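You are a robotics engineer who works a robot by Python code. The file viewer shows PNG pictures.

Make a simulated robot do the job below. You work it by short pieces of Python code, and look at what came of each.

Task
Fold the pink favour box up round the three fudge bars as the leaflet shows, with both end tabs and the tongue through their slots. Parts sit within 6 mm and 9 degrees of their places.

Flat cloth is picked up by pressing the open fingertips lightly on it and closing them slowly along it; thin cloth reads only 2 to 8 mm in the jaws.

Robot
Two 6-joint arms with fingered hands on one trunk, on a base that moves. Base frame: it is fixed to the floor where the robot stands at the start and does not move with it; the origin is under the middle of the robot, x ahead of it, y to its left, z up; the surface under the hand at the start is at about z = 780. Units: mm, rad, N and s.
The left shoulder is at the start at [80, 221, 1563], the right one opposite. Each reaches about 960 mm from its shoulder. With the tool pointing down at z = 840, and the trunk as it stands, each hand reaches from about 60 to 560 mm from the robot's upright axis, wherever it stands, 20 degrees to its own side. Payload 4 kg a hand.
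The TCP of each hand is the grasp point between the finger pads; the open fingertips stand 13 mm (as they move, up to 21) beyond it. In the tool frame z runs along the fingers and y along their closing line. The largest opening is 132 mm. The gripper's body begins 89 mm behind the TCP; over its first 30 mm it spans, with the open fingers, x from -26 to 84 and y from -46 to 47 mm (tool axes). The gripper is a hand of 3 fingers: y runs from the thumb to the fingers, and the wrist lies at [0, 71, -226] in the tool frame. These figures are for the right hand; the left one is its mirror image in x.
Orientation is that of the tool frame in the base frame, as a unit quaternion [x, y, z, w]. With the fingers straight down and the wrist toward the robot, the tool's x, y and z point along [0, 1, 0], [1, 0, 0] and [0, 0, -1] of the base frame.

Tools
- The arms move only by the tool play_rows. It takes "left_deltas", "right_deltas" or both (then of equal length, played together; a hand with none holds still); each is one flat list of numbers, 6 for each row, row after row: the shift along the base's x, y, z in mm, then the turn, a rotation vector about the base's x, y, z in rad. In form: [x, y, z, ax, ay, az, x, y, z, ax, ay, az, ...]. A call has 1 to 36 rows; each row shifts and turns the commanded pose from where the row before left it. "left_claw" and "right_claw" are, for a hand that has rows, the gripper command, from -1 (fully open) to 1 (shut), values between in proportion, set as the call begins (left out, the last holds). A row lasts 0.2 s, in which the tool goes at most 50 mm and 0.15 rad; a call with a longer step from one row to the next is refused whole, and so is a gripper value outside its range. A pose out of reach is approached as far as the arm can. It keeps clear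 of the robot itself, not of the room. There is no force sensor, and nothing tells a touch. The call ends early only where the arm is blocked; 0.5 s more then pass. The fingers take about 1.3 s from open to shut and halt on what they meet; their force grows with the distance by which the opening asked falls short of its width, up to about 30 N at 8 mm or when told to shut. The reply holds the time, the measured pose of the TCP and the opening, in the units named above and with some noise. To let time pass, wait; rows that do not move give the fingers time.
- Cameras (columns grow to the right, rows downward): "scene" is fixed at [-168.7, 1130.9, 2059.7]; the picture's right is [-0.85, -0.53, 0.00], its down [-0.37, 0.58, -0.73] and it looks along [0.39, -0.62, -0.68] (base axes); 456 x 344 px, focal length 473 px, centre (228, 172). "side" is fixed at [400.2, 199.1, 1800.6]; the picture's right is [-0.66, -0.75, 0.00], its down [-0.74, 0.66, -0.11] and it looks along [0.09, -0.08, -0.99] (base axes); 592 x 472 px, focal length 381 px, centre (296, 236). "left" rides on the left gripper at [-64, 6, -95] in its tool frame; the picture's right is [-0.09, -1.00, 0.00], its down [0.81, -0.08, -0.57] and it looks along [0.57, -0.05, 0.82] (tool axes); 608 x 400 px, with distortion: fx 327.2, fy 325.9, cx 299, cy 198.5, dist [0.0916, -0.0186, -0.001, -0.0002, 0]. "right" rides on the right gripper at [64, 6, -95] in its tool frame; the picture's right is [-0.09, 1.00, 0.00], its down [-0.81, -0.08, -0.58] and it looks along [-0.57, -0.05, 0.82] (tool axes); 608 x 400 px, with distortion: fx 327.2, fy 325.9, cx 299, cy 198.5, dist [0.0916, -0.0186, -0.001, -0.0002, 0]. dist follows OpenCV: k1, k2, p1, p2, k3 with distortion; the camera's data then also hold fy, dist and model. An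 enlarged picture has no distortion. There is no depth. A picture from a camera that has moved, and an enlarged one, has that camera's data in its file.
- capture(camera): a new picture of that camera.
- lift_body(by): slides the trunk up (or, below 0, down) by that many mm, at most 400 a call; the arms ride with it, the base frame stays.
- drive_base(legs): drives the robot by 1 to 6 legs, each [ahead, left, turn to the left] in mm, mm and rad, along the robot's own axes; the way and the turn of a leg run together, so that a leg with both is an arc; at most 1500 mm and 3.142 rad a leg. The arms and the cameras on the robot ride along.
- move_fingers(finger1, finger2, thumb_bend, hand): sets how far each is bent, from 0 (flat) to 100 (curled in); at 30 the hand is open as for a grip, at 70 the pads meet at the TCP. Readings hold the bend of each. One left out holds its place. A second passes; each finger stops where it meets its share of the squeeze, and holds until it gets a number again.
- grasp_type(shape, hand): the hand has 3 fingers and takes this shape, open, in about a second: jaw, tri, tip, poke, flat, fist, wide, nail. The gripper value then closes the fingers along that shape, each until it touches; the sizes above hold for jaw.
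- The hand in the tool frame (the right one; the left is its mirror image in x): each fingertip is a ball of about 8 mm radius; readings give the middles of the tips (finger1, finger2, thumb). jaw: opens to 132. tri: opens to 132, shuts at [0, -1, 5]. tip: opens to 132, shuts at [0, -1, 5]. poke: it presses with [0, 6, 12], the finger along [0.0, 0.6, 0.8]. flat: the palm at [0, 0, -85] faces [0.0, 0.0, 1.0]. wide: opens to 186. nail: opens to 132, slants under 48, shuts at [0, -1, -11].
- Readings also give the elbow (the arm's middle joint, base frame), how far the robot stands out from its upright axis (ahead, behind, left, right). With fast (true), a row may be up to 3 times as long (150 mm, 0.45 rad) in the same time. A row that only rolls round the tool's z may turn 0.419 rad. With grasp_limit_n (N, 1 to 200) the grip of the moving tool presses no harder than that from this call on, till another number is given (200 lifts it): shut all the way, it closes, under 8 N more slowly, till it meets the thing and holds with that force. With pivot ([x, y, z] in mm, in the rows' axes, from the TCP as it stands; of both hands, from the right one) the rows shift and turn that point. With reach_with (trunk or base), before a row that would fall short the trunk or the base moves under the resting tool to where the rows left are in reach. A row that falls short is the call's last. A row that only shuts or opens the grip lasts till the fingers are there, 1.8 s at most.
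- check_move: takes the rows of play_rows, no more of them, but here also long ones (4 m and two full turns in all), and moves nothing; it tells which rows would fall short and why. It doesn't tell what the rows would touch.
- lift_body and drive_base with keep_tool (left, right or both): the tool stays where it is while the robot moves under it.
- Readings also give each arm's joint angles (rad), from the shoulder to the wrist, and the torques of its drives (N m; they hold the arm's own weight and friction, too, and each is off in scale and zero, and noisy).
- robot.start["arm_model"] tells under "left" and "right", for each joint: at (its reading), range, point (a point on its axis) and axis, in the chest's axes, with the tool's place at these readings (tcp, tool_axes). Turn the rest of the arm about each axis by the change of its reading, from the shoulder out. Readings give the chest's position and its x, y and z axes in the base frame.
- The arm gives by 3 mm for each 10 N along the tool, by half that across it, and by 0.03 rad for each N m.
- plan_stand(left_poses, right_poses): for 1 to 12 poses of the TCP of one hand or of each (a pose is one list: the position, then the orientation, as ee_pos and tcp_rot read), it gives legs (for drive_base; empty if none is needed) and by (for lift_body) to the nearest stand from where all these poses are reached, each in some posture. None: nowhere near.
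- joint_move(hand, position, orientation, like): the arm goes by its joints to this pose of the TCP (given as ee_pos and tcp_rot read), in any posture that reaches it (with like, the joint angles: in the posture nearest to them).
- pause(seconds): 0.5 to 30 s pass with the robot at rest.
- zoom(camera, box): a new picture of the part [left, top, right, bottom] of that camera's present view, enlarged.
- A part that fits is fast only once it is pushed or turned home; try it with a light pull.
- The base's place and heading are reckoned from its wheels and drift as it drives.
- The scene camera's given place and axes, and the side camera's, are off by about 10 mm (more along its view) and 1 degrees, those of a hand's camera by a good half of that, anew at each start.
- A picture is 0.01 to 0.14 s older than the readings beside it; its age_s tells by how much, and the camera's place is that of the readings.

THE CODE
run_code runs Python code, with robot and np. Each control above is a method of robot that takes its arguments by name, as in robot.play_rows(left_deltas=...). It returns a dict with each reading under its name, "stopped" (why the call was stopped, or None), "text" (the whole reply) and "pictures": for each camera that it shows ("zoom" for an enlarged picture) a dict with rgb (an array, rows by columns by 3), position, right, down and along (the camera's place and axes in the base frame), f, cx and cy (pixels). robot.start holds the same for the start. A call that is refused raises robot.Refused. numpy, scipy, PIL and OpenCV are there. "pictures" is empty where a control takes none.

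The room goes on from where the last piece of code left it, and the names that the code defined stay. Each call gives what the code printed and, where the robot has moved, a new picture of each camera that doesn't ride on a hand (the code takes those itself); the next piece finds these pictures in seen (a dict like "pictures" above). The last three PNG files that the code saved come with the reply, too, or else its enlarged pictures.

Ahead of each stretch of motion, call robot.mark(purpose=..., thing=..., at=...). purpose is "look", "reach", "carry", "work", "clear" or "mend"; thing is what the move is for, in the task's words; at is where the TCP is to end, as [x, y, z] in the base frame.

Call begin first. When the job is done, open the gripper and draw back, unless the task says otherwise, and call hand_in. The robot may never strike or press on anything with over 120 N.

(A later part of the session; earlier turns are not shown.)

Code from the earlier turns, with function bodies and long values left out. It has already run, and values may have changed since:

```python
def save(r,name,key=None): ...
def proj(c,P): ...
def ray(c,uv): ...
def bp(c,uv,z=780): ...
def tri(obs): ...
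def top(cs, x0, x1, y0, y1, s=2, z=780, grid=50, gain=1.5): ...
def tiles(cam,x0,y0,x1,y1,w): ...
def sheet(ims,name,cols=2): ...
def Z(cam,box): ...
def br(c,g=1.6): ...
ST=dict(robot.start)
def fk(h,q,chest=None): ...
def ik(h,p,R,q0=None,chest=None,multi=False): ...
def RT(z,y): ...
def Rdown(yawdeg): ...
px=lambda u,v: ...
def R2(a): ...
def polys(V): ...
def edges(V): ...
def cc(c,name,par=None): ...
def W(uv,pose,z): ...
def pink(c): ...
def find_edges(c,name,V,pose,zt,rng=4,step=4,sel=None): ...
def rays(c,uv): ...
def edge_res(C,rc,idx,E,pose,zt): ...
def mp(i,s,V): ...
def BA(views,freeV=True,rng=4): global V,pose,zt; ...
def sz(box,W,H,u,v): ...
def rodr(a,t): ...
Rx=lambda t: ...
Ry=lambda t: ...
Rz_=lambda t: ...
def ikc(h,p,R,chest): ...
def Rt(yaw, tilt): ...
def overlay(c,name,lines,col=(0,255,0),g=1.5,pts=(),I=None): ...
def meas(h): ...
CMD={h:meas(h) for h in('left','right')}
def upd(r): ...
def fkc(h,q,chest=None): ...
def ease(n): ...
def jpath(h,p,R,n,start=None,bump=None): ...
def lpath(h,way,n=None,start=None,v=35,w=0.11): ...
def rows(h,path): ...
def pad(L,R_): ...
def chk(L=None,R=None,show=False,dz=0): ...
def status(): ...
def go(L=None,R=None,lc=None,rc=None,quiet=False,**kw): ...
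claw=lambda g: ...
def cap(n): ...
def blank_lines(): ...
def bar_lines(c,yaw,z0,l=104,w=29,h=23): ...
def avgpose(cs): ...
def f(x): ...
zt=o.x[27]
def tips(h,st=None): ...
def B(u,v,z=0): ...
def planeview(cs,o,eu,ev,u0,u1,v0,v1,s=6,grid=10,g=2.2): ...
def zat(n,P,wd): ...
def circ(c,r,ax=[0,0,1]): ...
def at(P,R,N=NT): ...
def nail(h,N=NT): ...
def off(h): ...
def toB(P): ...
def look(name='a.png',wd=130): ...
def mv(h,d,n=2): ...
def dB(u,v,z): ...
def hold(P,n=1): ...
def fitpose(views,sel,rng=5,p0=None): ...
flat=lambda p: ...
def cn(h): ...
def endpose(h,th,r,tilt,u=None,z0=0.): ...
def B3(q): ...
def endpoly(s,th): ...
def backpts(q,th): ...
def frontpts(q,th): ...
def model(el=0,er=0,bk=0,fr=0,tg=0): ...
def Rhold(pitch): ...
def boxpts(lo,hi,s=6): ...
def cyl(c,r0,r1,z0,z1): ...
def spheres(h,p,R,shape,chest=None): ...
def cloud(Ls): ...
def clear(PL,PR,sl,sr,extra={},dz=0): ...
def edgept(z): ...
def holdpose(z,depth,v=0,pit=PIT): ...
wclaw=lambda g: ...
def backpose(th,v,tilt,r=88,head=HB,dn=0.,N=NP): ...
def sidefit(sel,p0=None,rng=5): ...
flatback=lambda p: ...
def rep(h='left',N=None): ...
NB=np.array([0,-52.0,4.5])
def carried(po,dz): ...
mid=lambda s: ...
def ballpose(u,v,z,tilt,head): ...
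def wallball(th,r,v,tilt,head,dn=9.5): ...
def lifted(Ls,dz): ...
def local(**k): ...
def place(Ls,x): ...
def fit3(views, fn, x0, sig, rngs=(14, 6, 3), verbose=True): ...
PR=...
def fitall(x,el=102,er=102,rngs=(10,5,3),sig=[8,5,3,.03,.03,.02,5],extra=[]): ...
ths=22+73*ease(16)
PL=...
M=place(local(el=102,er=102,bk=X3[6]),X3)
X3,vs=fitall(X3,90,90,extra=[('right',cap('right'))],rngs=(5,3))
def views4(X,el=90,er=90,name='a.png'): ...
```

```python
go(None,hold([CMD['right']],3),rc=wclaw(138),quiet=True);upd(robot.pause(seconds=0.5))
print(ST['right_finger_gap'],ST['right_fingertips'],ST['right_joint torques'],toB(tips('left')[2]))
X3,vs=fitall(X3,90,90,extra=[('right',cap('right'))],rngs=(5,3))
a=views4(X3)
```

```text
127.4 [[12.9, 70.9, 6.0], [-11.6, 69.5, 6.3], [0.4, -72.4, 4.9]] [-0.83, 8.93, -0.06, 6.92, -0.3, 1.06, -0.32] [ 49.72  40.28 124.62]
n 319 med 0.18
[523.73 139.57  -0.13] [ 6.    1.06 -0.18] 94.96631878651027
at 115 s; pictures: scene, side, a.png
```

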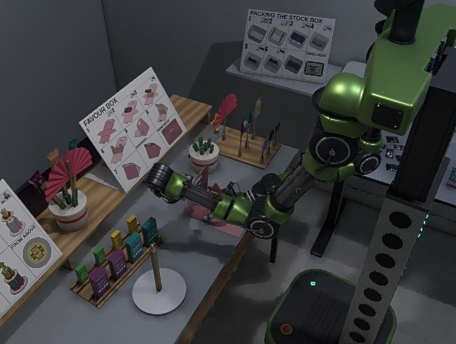

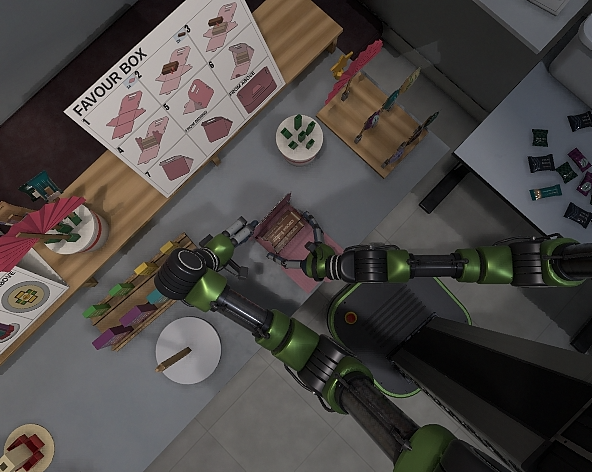

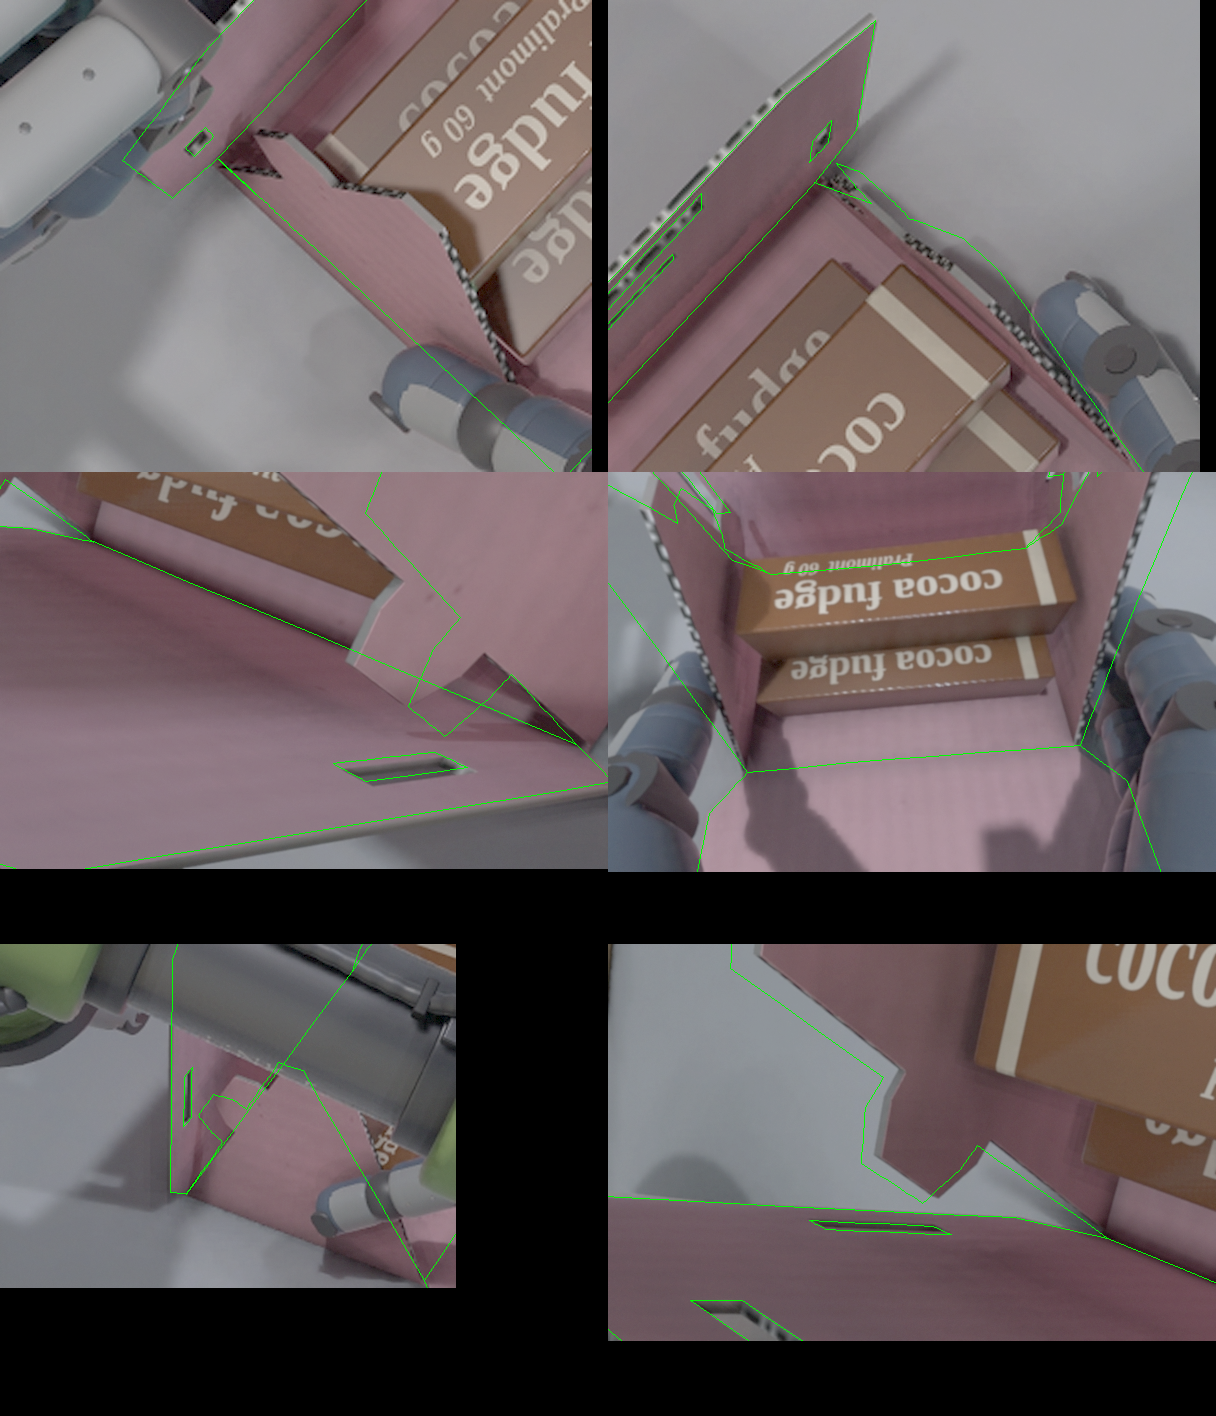

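```python
pose=np.array([523.7,139.6,X3[3]])
def P3(c,n,uv,z): return toB(bp(cc(c,n),uv,zt+z))
print('top',[P3(a[1],'side',uv,48.5) for uv in[(297,263),(400,362)]])
print('low R',[P3(a[1],'side',uv,25.2) for uv in[(225,260),(454,445)]],'low L',[P3(a[0],'side',uv,25.2) for uv in[(527,361)]])
print('top R cam',[P3(a[3],'right',uv,48.5) for uv in[(738-608,634-472),(1077-608,600-472),(1049-608,529-472)]],[P3(a[3],'right',uv,25.2) for uv in[(756-608,704-472),(1055-608,676-472)]],[P3(a[3],'right',uv,2) for uv in[(783-608,716-472),(1046-608,692-472)]])
print('tips',P3(a[0],'side',(425,213),89),P3(a[1],'side',(365,287),89))
sheet([top(cc(zat('side',B(0,0,20),80),'side'),460,600,60,220,4,z=zt+48.5,grid=10),br(a[3],2)],'a.png')
```

```text
top [array([ 17.42, -57.98,  48.5 ]), array([-11.06, -57.23,  48.5 ])]
low R [array([ 31.72, -51.56,  25.2 ]), array([-28.14, -55.18,  25.2 ])] low L [array([-28.44,  51.54,  25.2 ])]
top R cam [array([-14.12,  46.87,  48.5 ]), array([-13.69, -53.41,  48.5 ]), array([ 13.58, -51.51,  48.5 ])] [array([-28.66,  51.54,  25.2 ]), array([-28.06, -51.91,  25.2 ])] [array([-26.87,  52.04,   2.  ]), array([-26.31, -56.63,   2.  ])]
tips [-0.76 45.37 89.  ] [ -0.68 -58.05  89.  ]
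at 115 s; pictures: a.png
```

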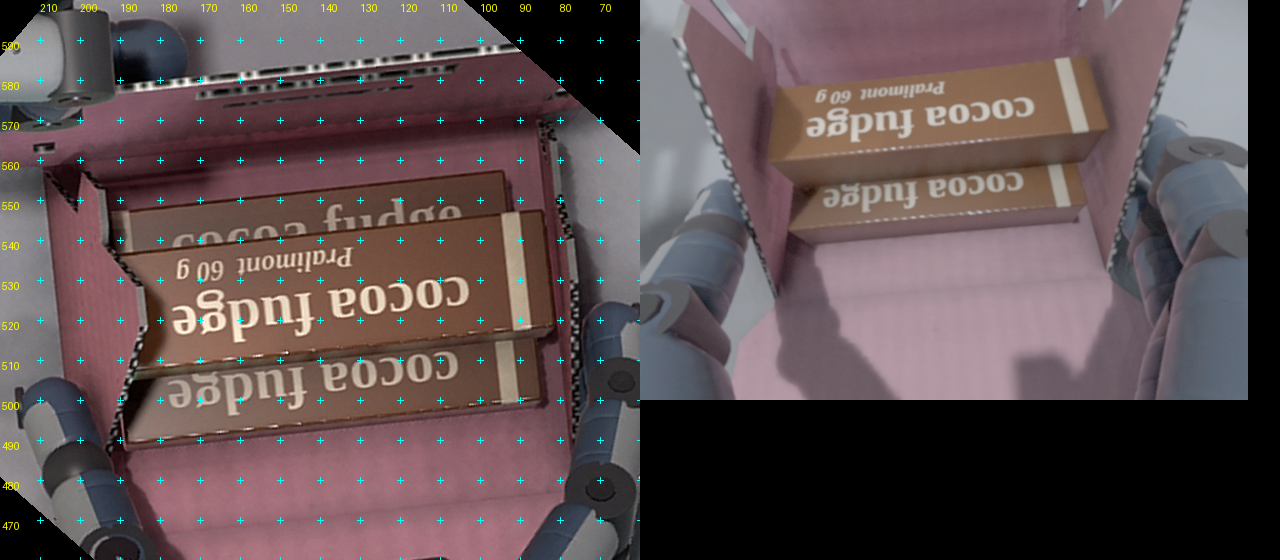

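```python
robot.mark(purpose='mend',thing='top fudge bar, back to the middle',at=[float(v) for v in CMD['right'][0]+dB(0,5.5,0)])
go(None,hold(mv('right',dB(0,5.5,0),3),2),quiet=True)
print(ST['right_finger_gap'],ST['right_fingertips'],ST['right_joint torques'],off('right'))
X3,vs=fitall(X3,90,90,extra=[('right',cap('right'))],rngs=(5,3))
pose=np.array([X3[0],X3[1],X3[3]])
def boxtop(z,c=None,s=4,u0=-70,u1=75,v0=-85,v1=85):
    c=c or zat('side',B(0,0,20),85)
    return planeview(cc(c,'side'),B(0,0,z),-dB(0,1,0),-dB(1,0,0),-v1,-v0,-u1,-u0,s=s,g=1.6)
sheet([boxtop(45),boxtop(89)],'a.png')
```

```text
128.2 [[12.9, 70.9, 6.0], [-12.0, 72.0, 4.8], [-0.2, -73.4, 4.6]] [-1.06, 10.3, 0.28, 6.76, -0.22, 1.31, -0.43] [-0.82 -1.1  -2.52]
n 313 med 0.19
[522.74 141.17  -0.17] [ 5.52  1.03 -0.12] 94.8260442197982
at 116 s; pictures: scene, side, a.png
```

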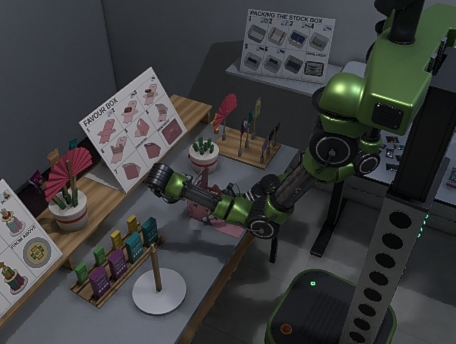

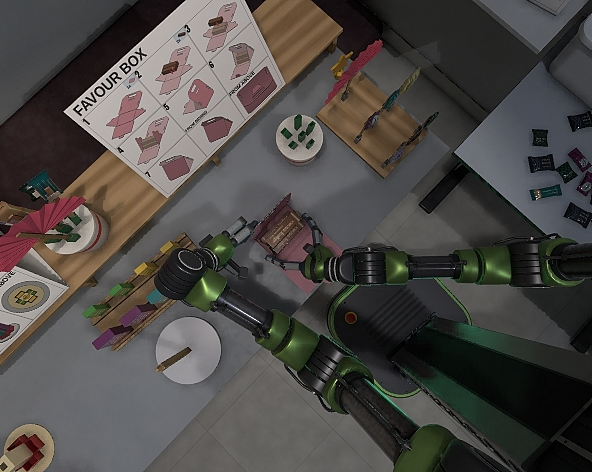

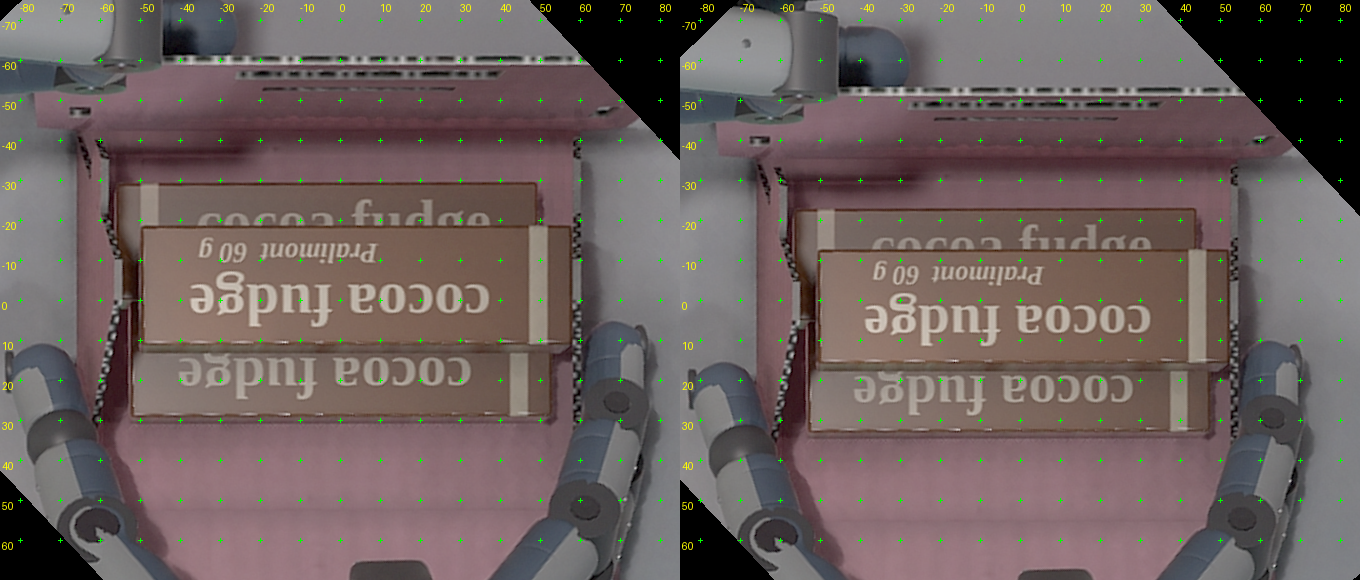

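```python
go(None,hold([CMD['right']],4),rc=wclaw(112),quiet=True)
print(ST['right_finger_gap'],ST['right_fingertips'],ST['right_joint torques'],off('right'))
X3,vs=fitall(X3,90,90,extra=[('right',cap('right'))],rngs=(5,3))
pose=np.array([X3[0],X3[1],X3[3]])
sheet([boxtop(45),boxtop(89)],'a.png')
```

```text
124.9 [[12.0, 64.8, 6.5], [-12.3, 68.9, 5.9], [-0.4, -66.7, 5.5]] [-0.8, 9.88, -0.08, 7.37, -0.22, 1.25, -0.48] [-0.62 -1.1  -2.22]
n 317 med 0.19
[523.1  141.71  -0.01] [ 5.28  1.09 -0.3 ] 95.18891937858594
at 118 s; pictures: scene, side, a.png
```

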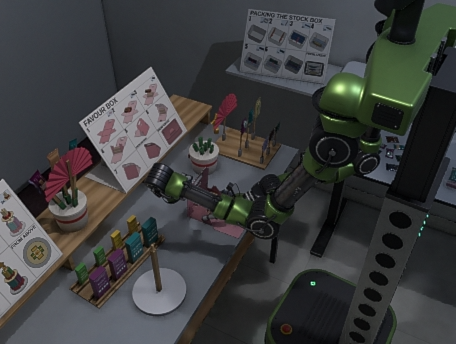

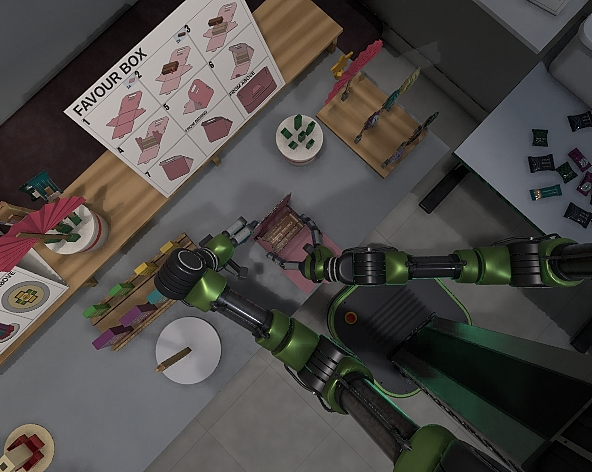

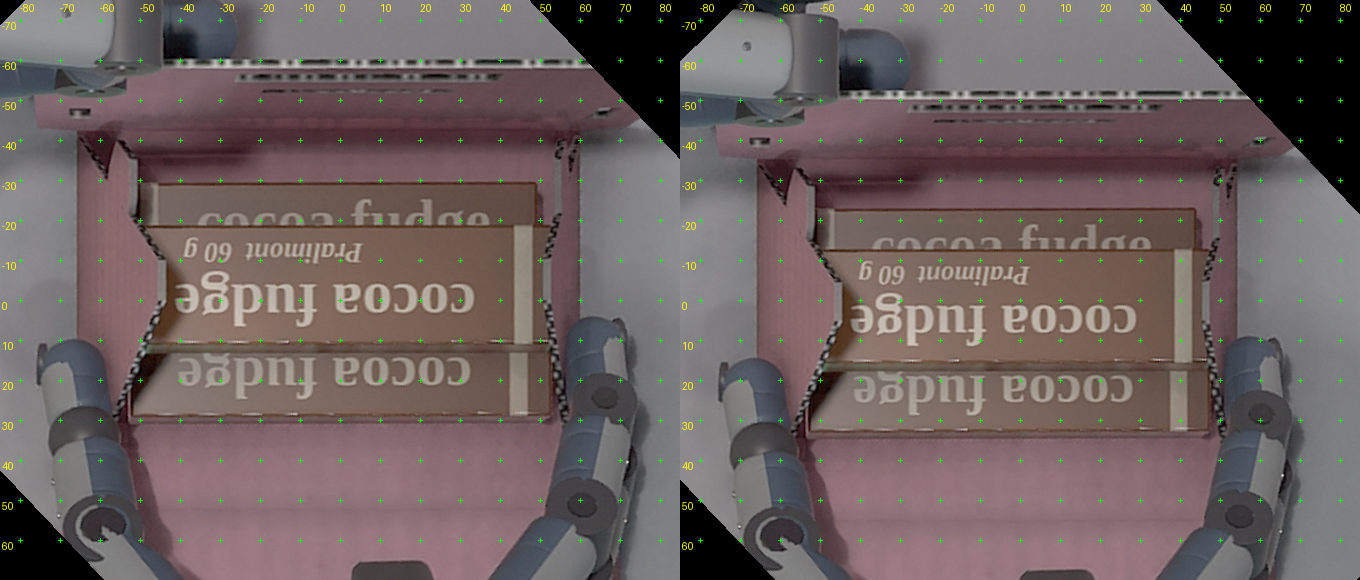

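```python
robot.mark(purpose='work',thing='end tabs of the favour box',at=[float(v) for v in CMD['right'][0]])
go(None,hold([CMD['right']],4),rc=wclaw(135.5),quiet=True)
print(ST['right_finger_gap'],ST['right_fingertips'],ST['right_joint torques'],off('right'))
X3,vs=fitall(X3,90,90,extra=[('right',cap('right'))],rngs=(5,3))
pose=np.array([X3[0],X3[1],X3[3]])
sheet([boxtop(50),boxtop(89)],'b.png')
a=views4(X3)
```

```text
131.2 [[12.6, 70.7, 7.4], [-11.3, 74.5, 5.5], [0.4, -71.1, 5.0]] [-0.7, 8.74, -0.02, 6.95, -0.37, 1.03, -0.34] [-0.52 -0.8  -2.32]
n 319 med 0.19
[523.27 141.65  -0.23] [ 5.31  1.02 -0.12] 95.16732353077073
at 120 s; pictures: scene, side, b.png, a.png
```

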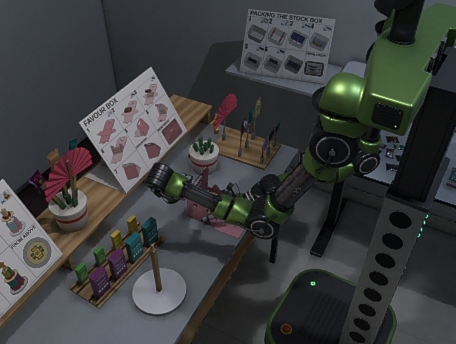

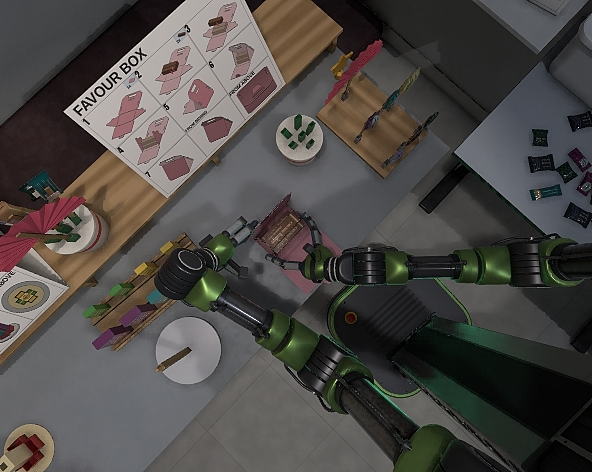

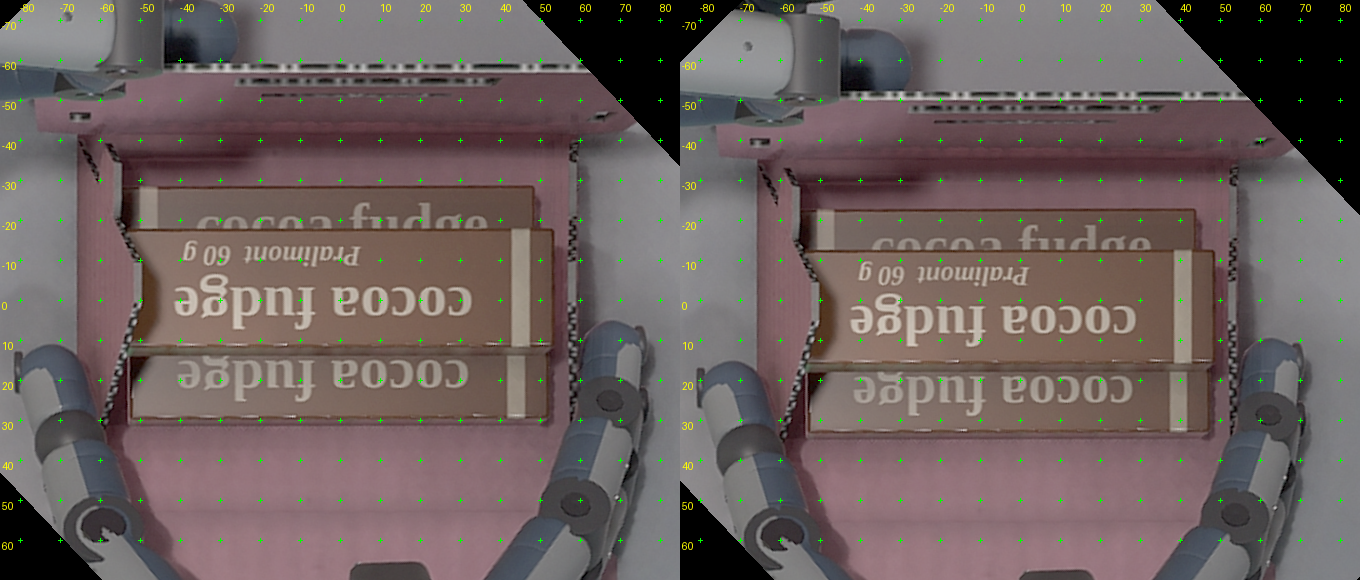

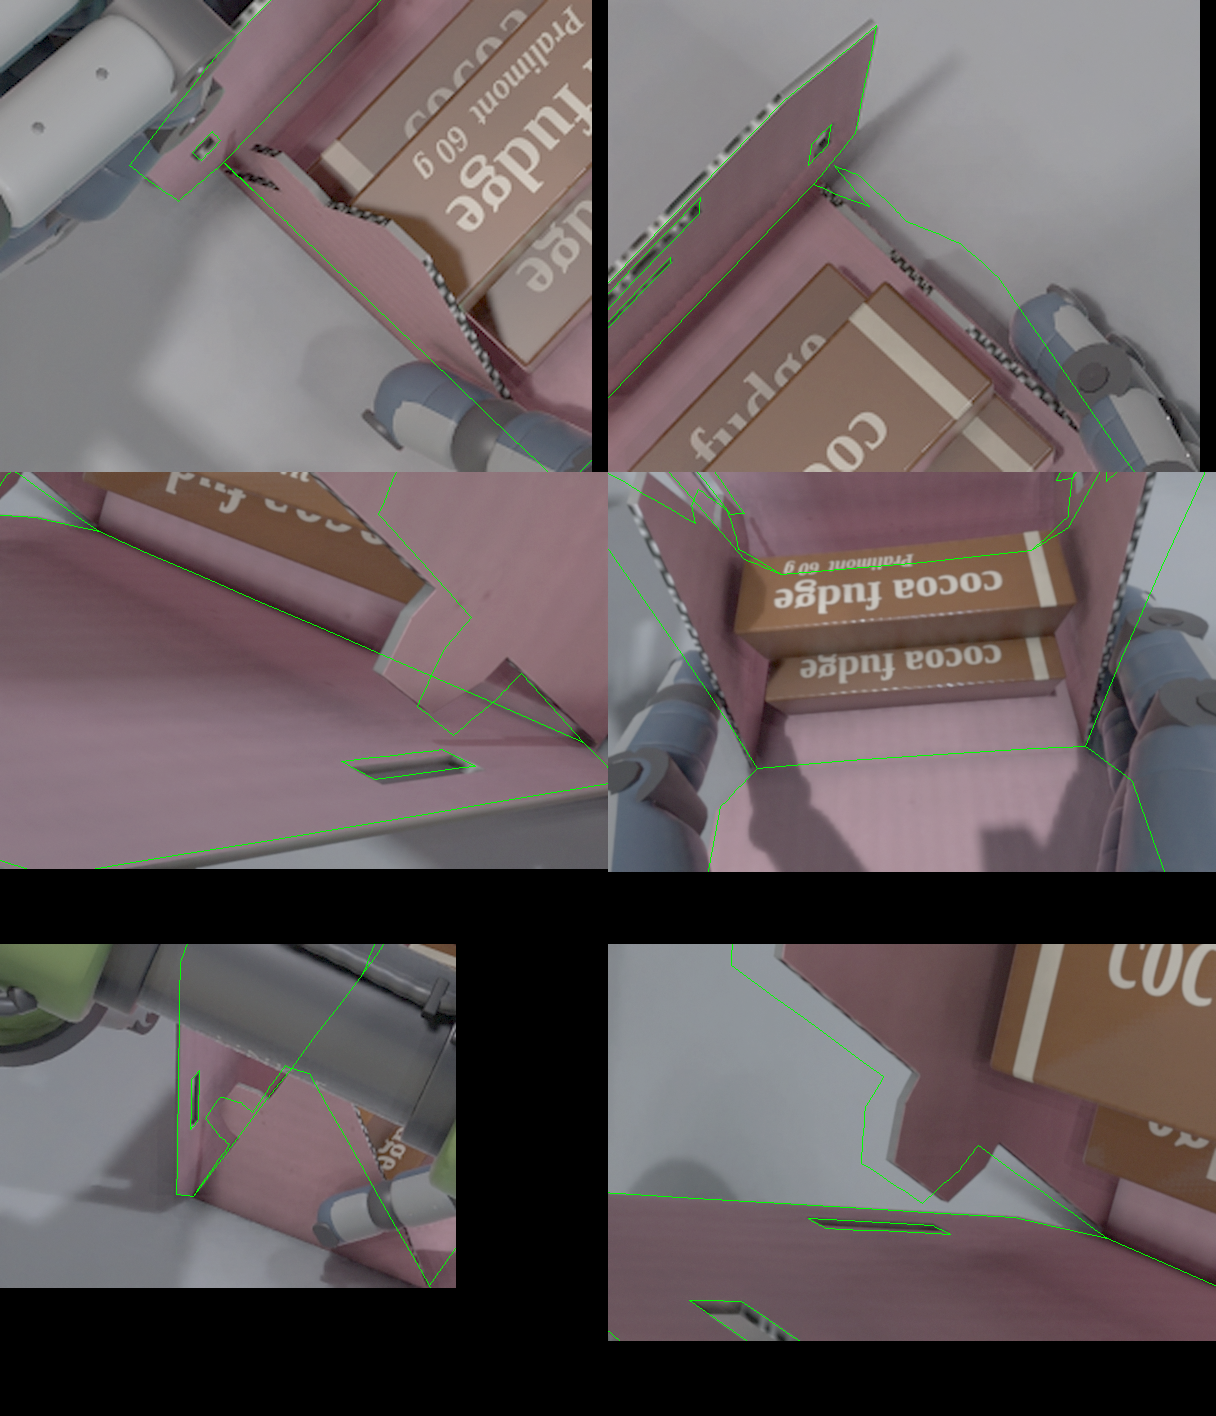

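```python
go(None,hold([CMD['right']],6),rc=wclaw(142),quiet=True)
print(ST['right_finger_gap'],ST['right_fingertips'],ST['right_joint torques'],off('right'))
X3,vs=fitall(X3,90,90,extra=[('right',cap('right'))],rngs=(5,3))
pose=np.array([X3[0],X3[1],X3[3]])
sheet([boxtop(50),boxtop(89)],'b.png')
```

```text
128.5 [[11.6, 71.9, 6.0], [-12.1, 71.9, 4.6], [0.5, -71.2, 5.6]] [-0.84, 9.51, 0.0, 6.74, -0.26, 1.14, -0.39] [-0.62 -0.8  -2.32]
n 310 med 0.18
[523.18 141.56  -0.11] [ 5.28  1.06 -0.23] 95.23249354906018
at 122 s; pictures: scene, side, b.png
```

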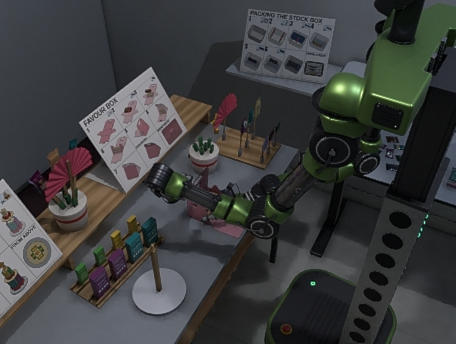

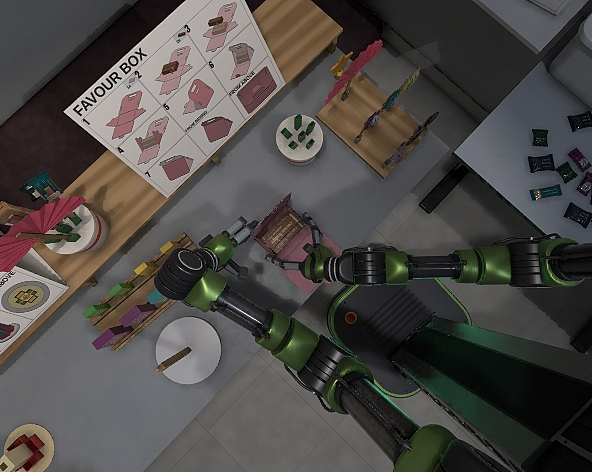

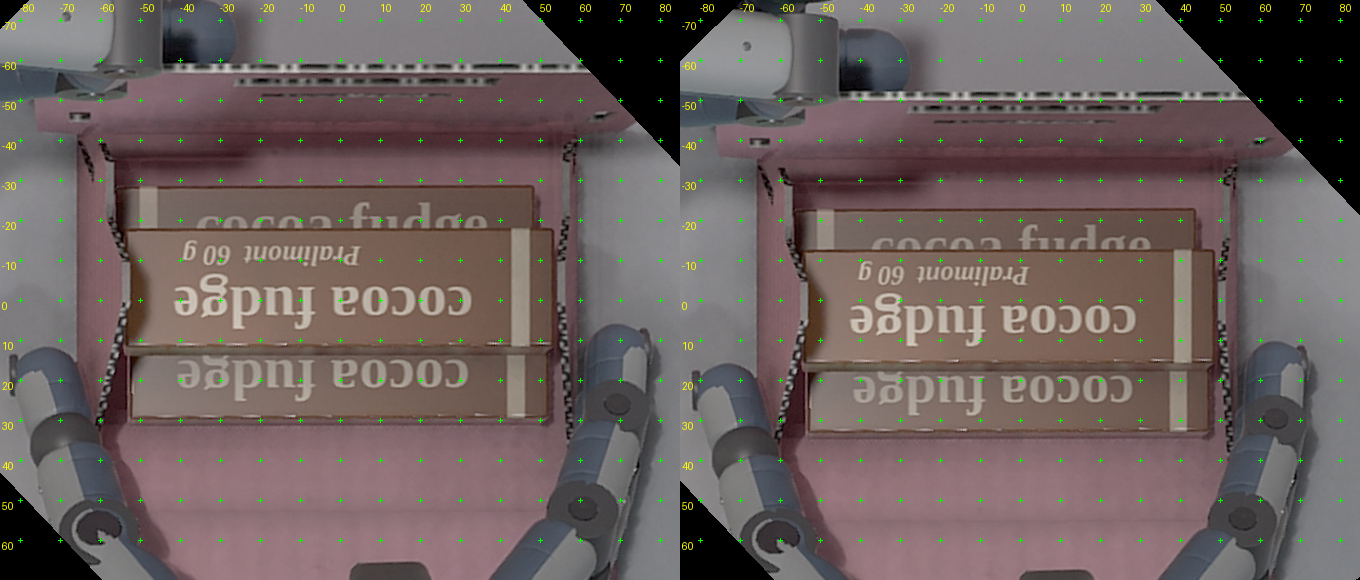

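```python
print(ST['right_bend'])
upd(robot.move_fingers(finger1=27,finger2=27,thumb_bend=28,hand='right'))
def state(show=True):
    global X3,pose
    print('gap',ST['right_finger_gap'],ST['right_fingertips'],ST['right_bend'],'Lthumb',toB(tips('left')[2]))
    X3,vs=fitall(X3,90,90,extra=[('right',cap('right'))],rngs=(5,3))
    pose=np.array([X3[0],X3[1],X3[3]])
    if show: sheet([boxtop(50),boxtop(89)],'b.png')
state()
```

```text
[31.0, 31.0, 31.0]
gap 137.9 [[12.7, 77.0, 3.5], [-12.0, 76.7, 3.9], [0.0, -74.9, 3.9]] [27.0, 27.0, 30.0] Lthumb [ 51.25  39.28 124.72]
n 324 med 0.19
[523.12 141.64  -0.13] [ 5.31  1.02 -0.15] 95.16077055476418
at 124 s; pictures: scene, side, b.png
```

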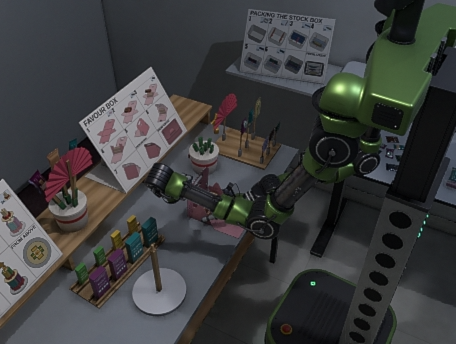

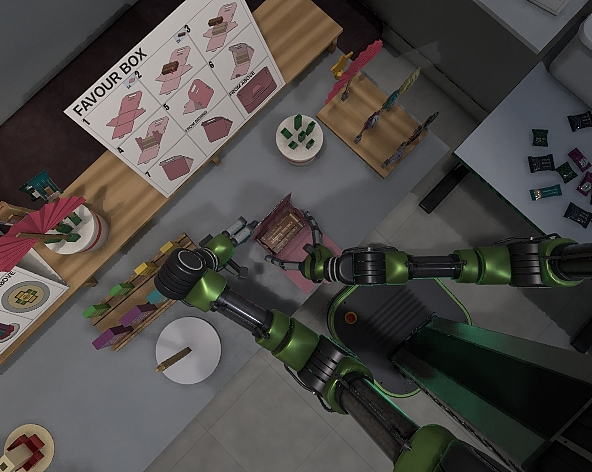

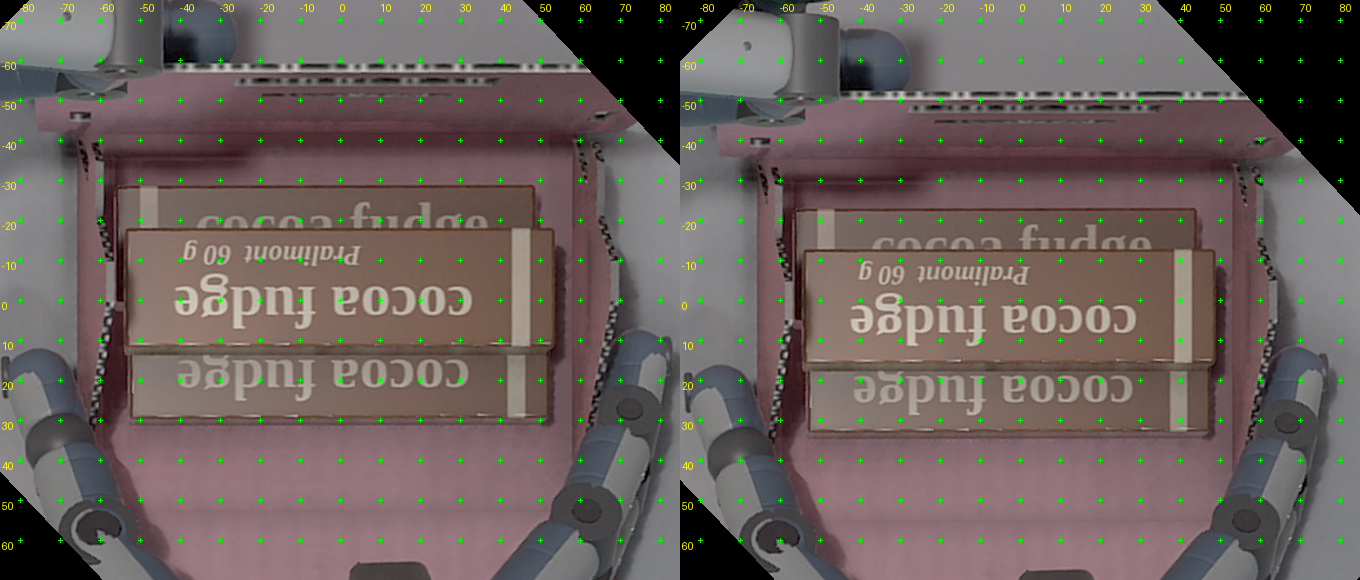

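```python
upd(robot.move_fingers(thumb_bend=26.3,hand='right'))
state();a=views4(X3)
```

```text
gap 144.0 [[12.7, 77.0, 3.5], [-12.0, 76.7, 3.9], [0.0, -81.2, 1.5]] [27.0, 27.0, 29.0] Lthumb [ 51.31  39.08 124.72]
n 313 med 0.16
[522.97 141.69   0.09] [ 5.32  1.07 -0.29] 95.20918157473614
at 125 s; pictures: scene, side, b.png, a.png
```

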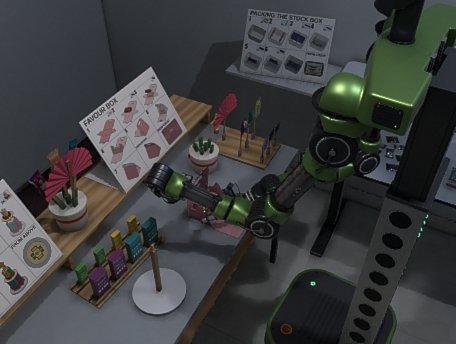

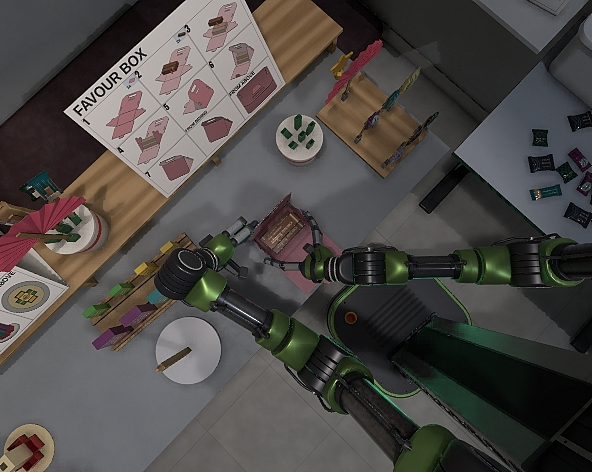

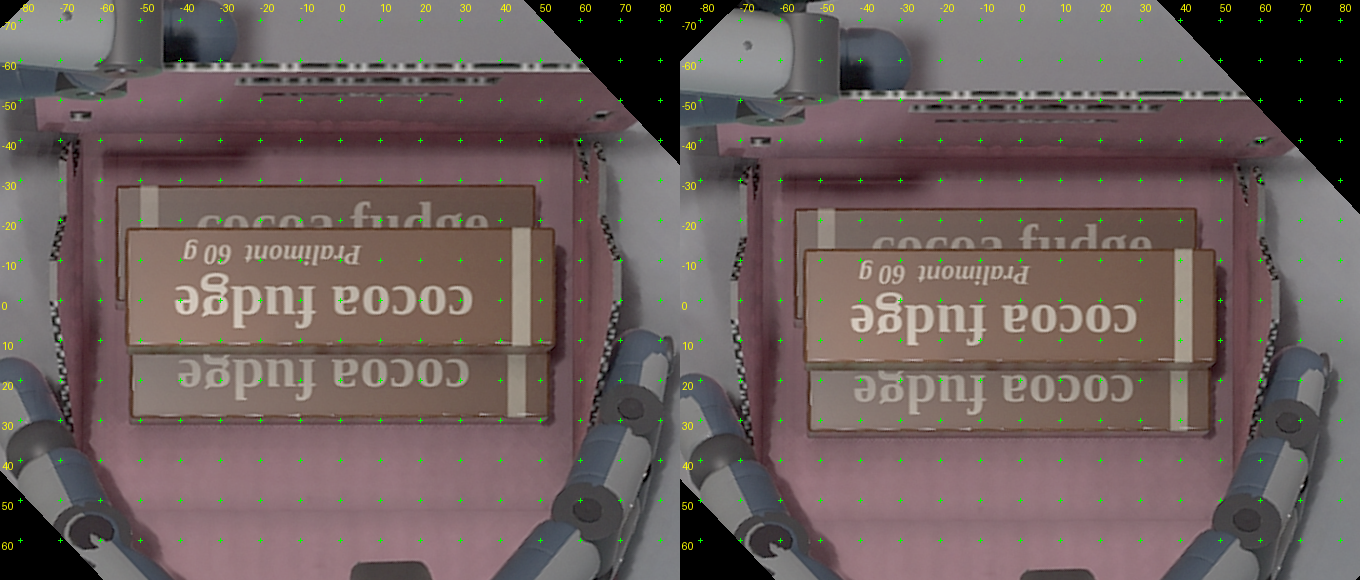

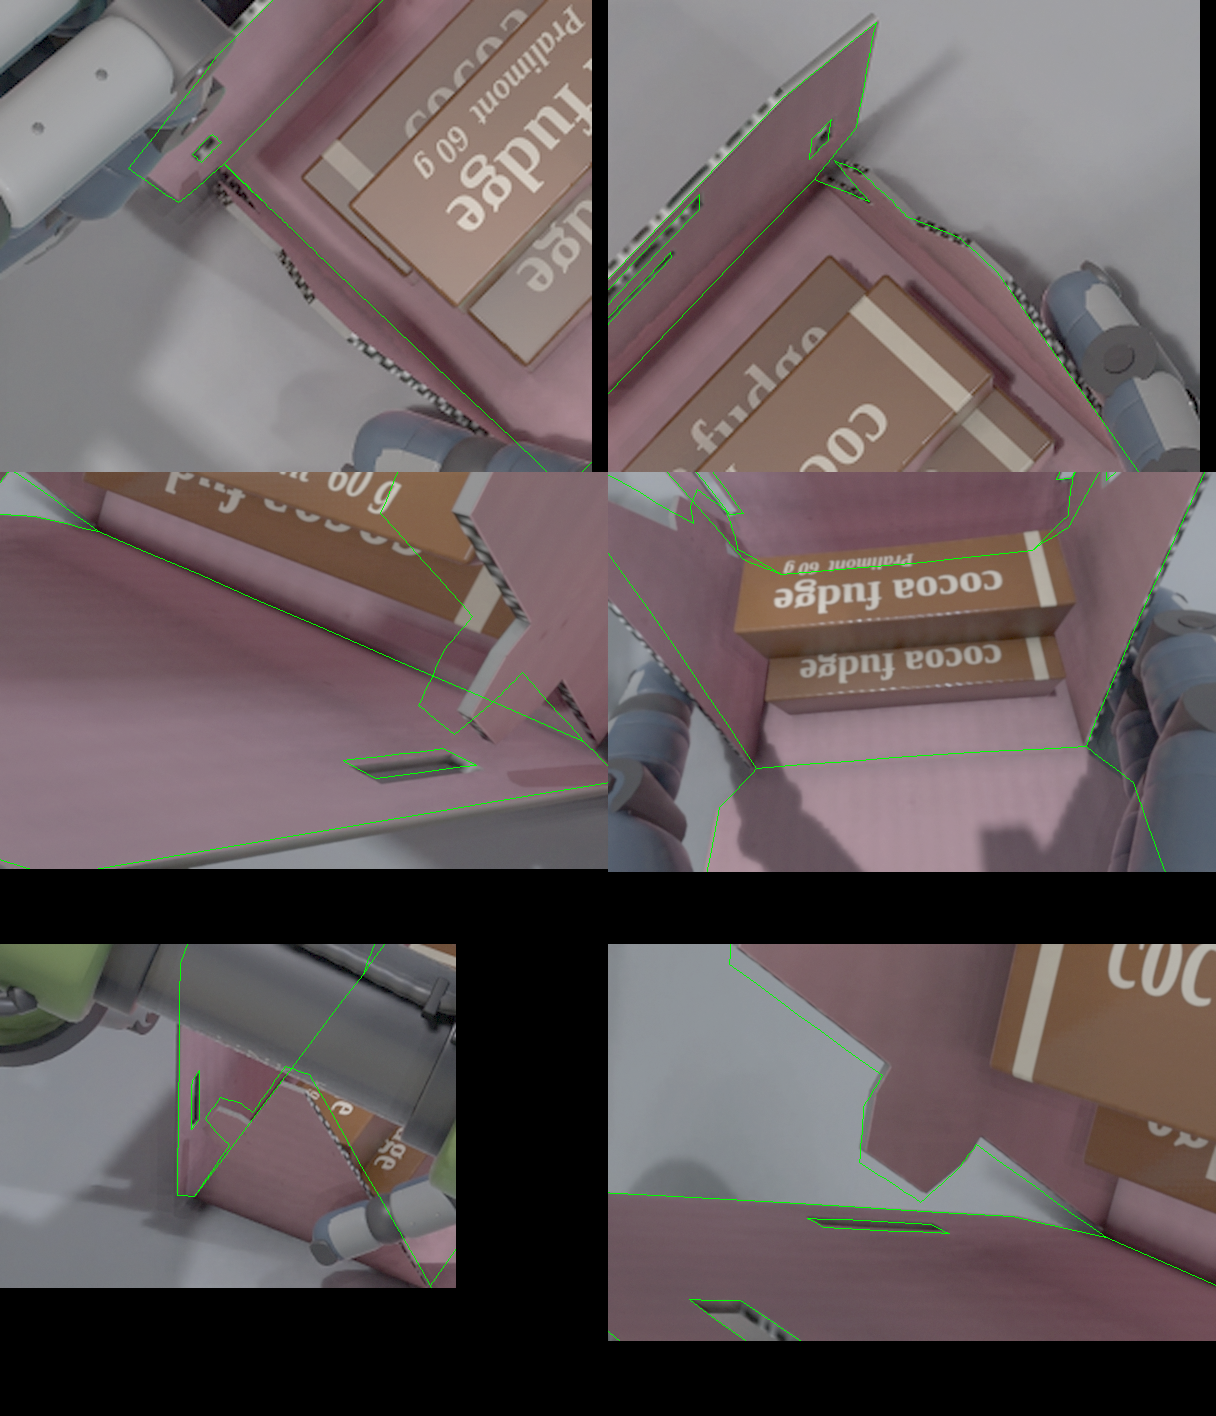

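```python
upd(robot.move_fingers(thumb_bend=27.8,hand='right'))
state()
```

```text
gap 145.2 [[12.7, 77.0, 3.5], [-12.0, 76.7, 3.9], [-0.3, -82.8, 0.0]] [27.0, 27.0, 26.0] Lthumb [ 51.47  39.   124.72]
n 305 med 0.16
[523.   141.74   0.05] [ 5.34  0.99 -0.15] 95.14031093634402
at 127 s; pictures: scene, side, b.png
```

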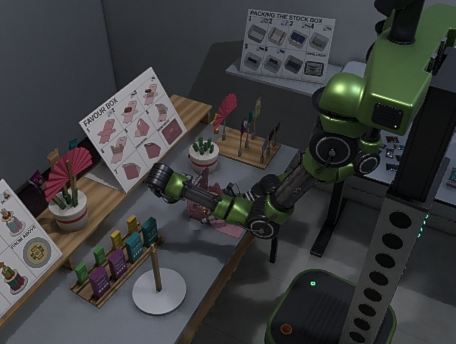

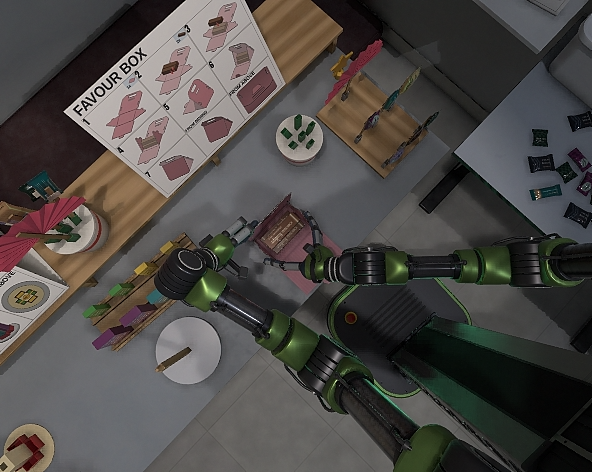

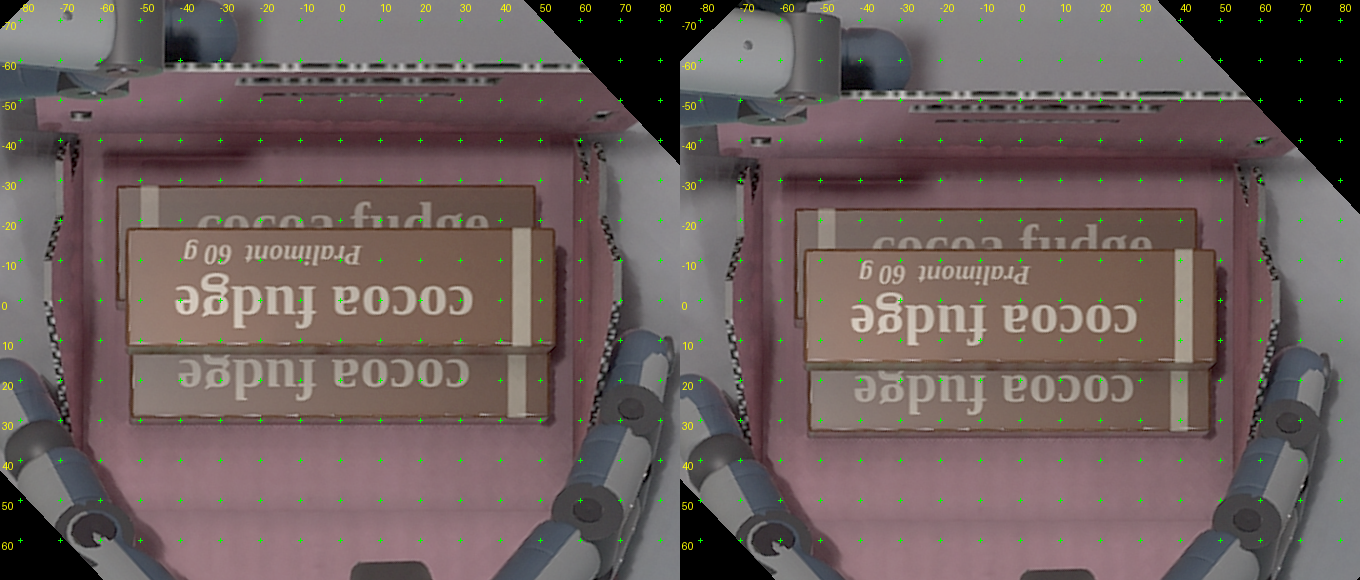

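```python
upd(robot.move_fingers(thumb_bend=29.8,hand='right'))
state()
```

```text
gap 140.4 [[12.7, 77.0, 3.5], [-12.0, 76.7, 3.9], [0.1, -77.8, 2.9]] [27.0, 27.0, 27.0] Lthumb [ 51.44  38.94 124.72]
n 317 med 0.18
[523.18 141.5   -0.11] [ 5.26  1.04 -0.21] 95.22033181009299
at 129 s; pictures: scene, side, b.png
```

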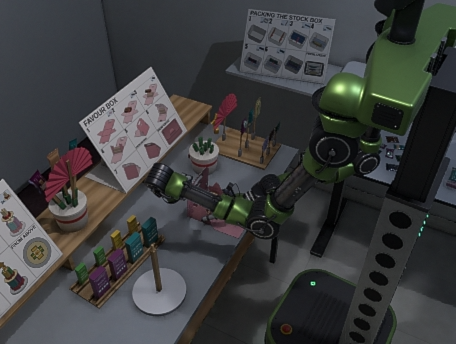

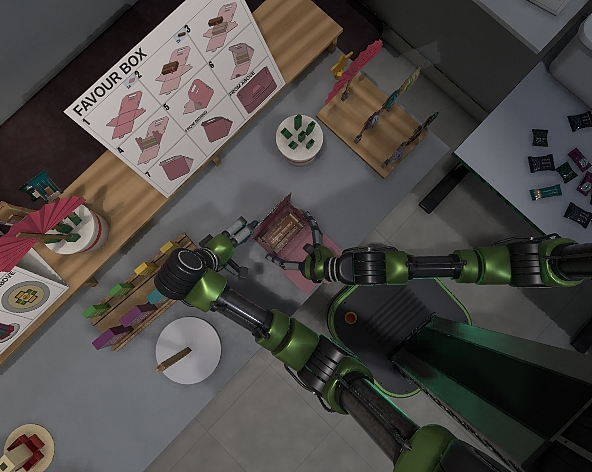

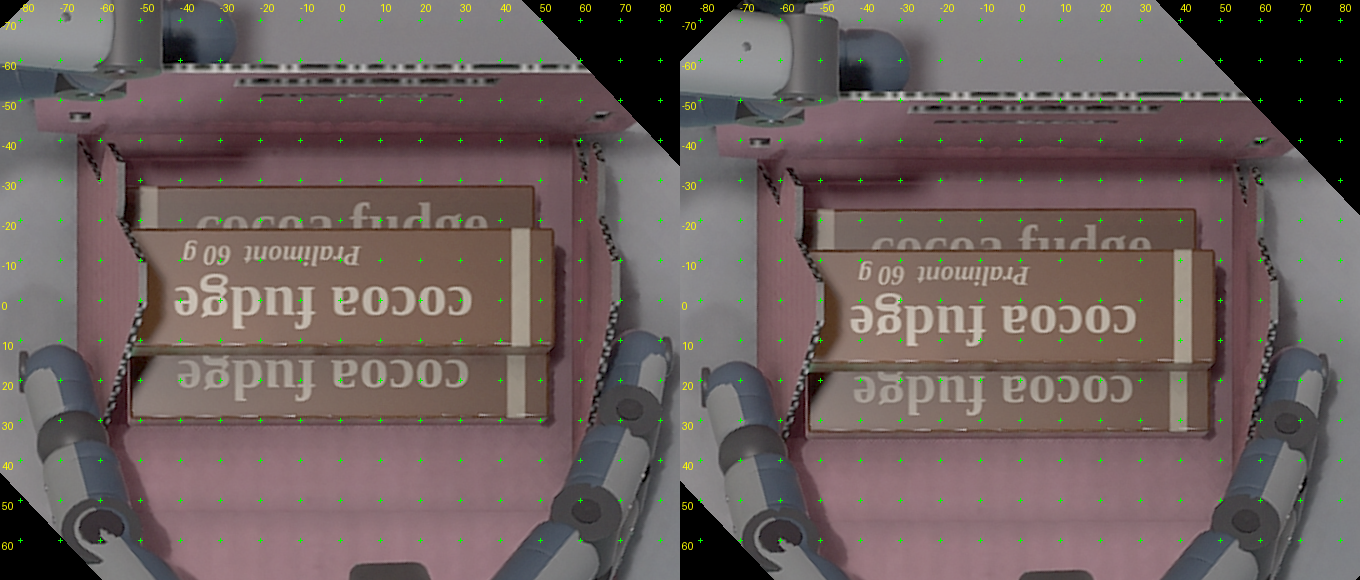

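```python
upd(robot.move_fingers(thumb_bend=27.1,hand='right'));upd(robot.pause(seconds=1))
state()
```

```text
gap 138.8 [[12.7, 77.0, 3.5], [-12.0, 76.7, 3.9], [-0.4, -75.7, 4.3]] [27.0, 27.0, 28.0] Lthumb [ 51.33  39.26 124.62]
n 320 med 0.18
[523.15 141.48  -0.14] [ 5.25  1.03 -0.17] 95.16818908019206
at 132 s; pictures: scene, side, b.png
```

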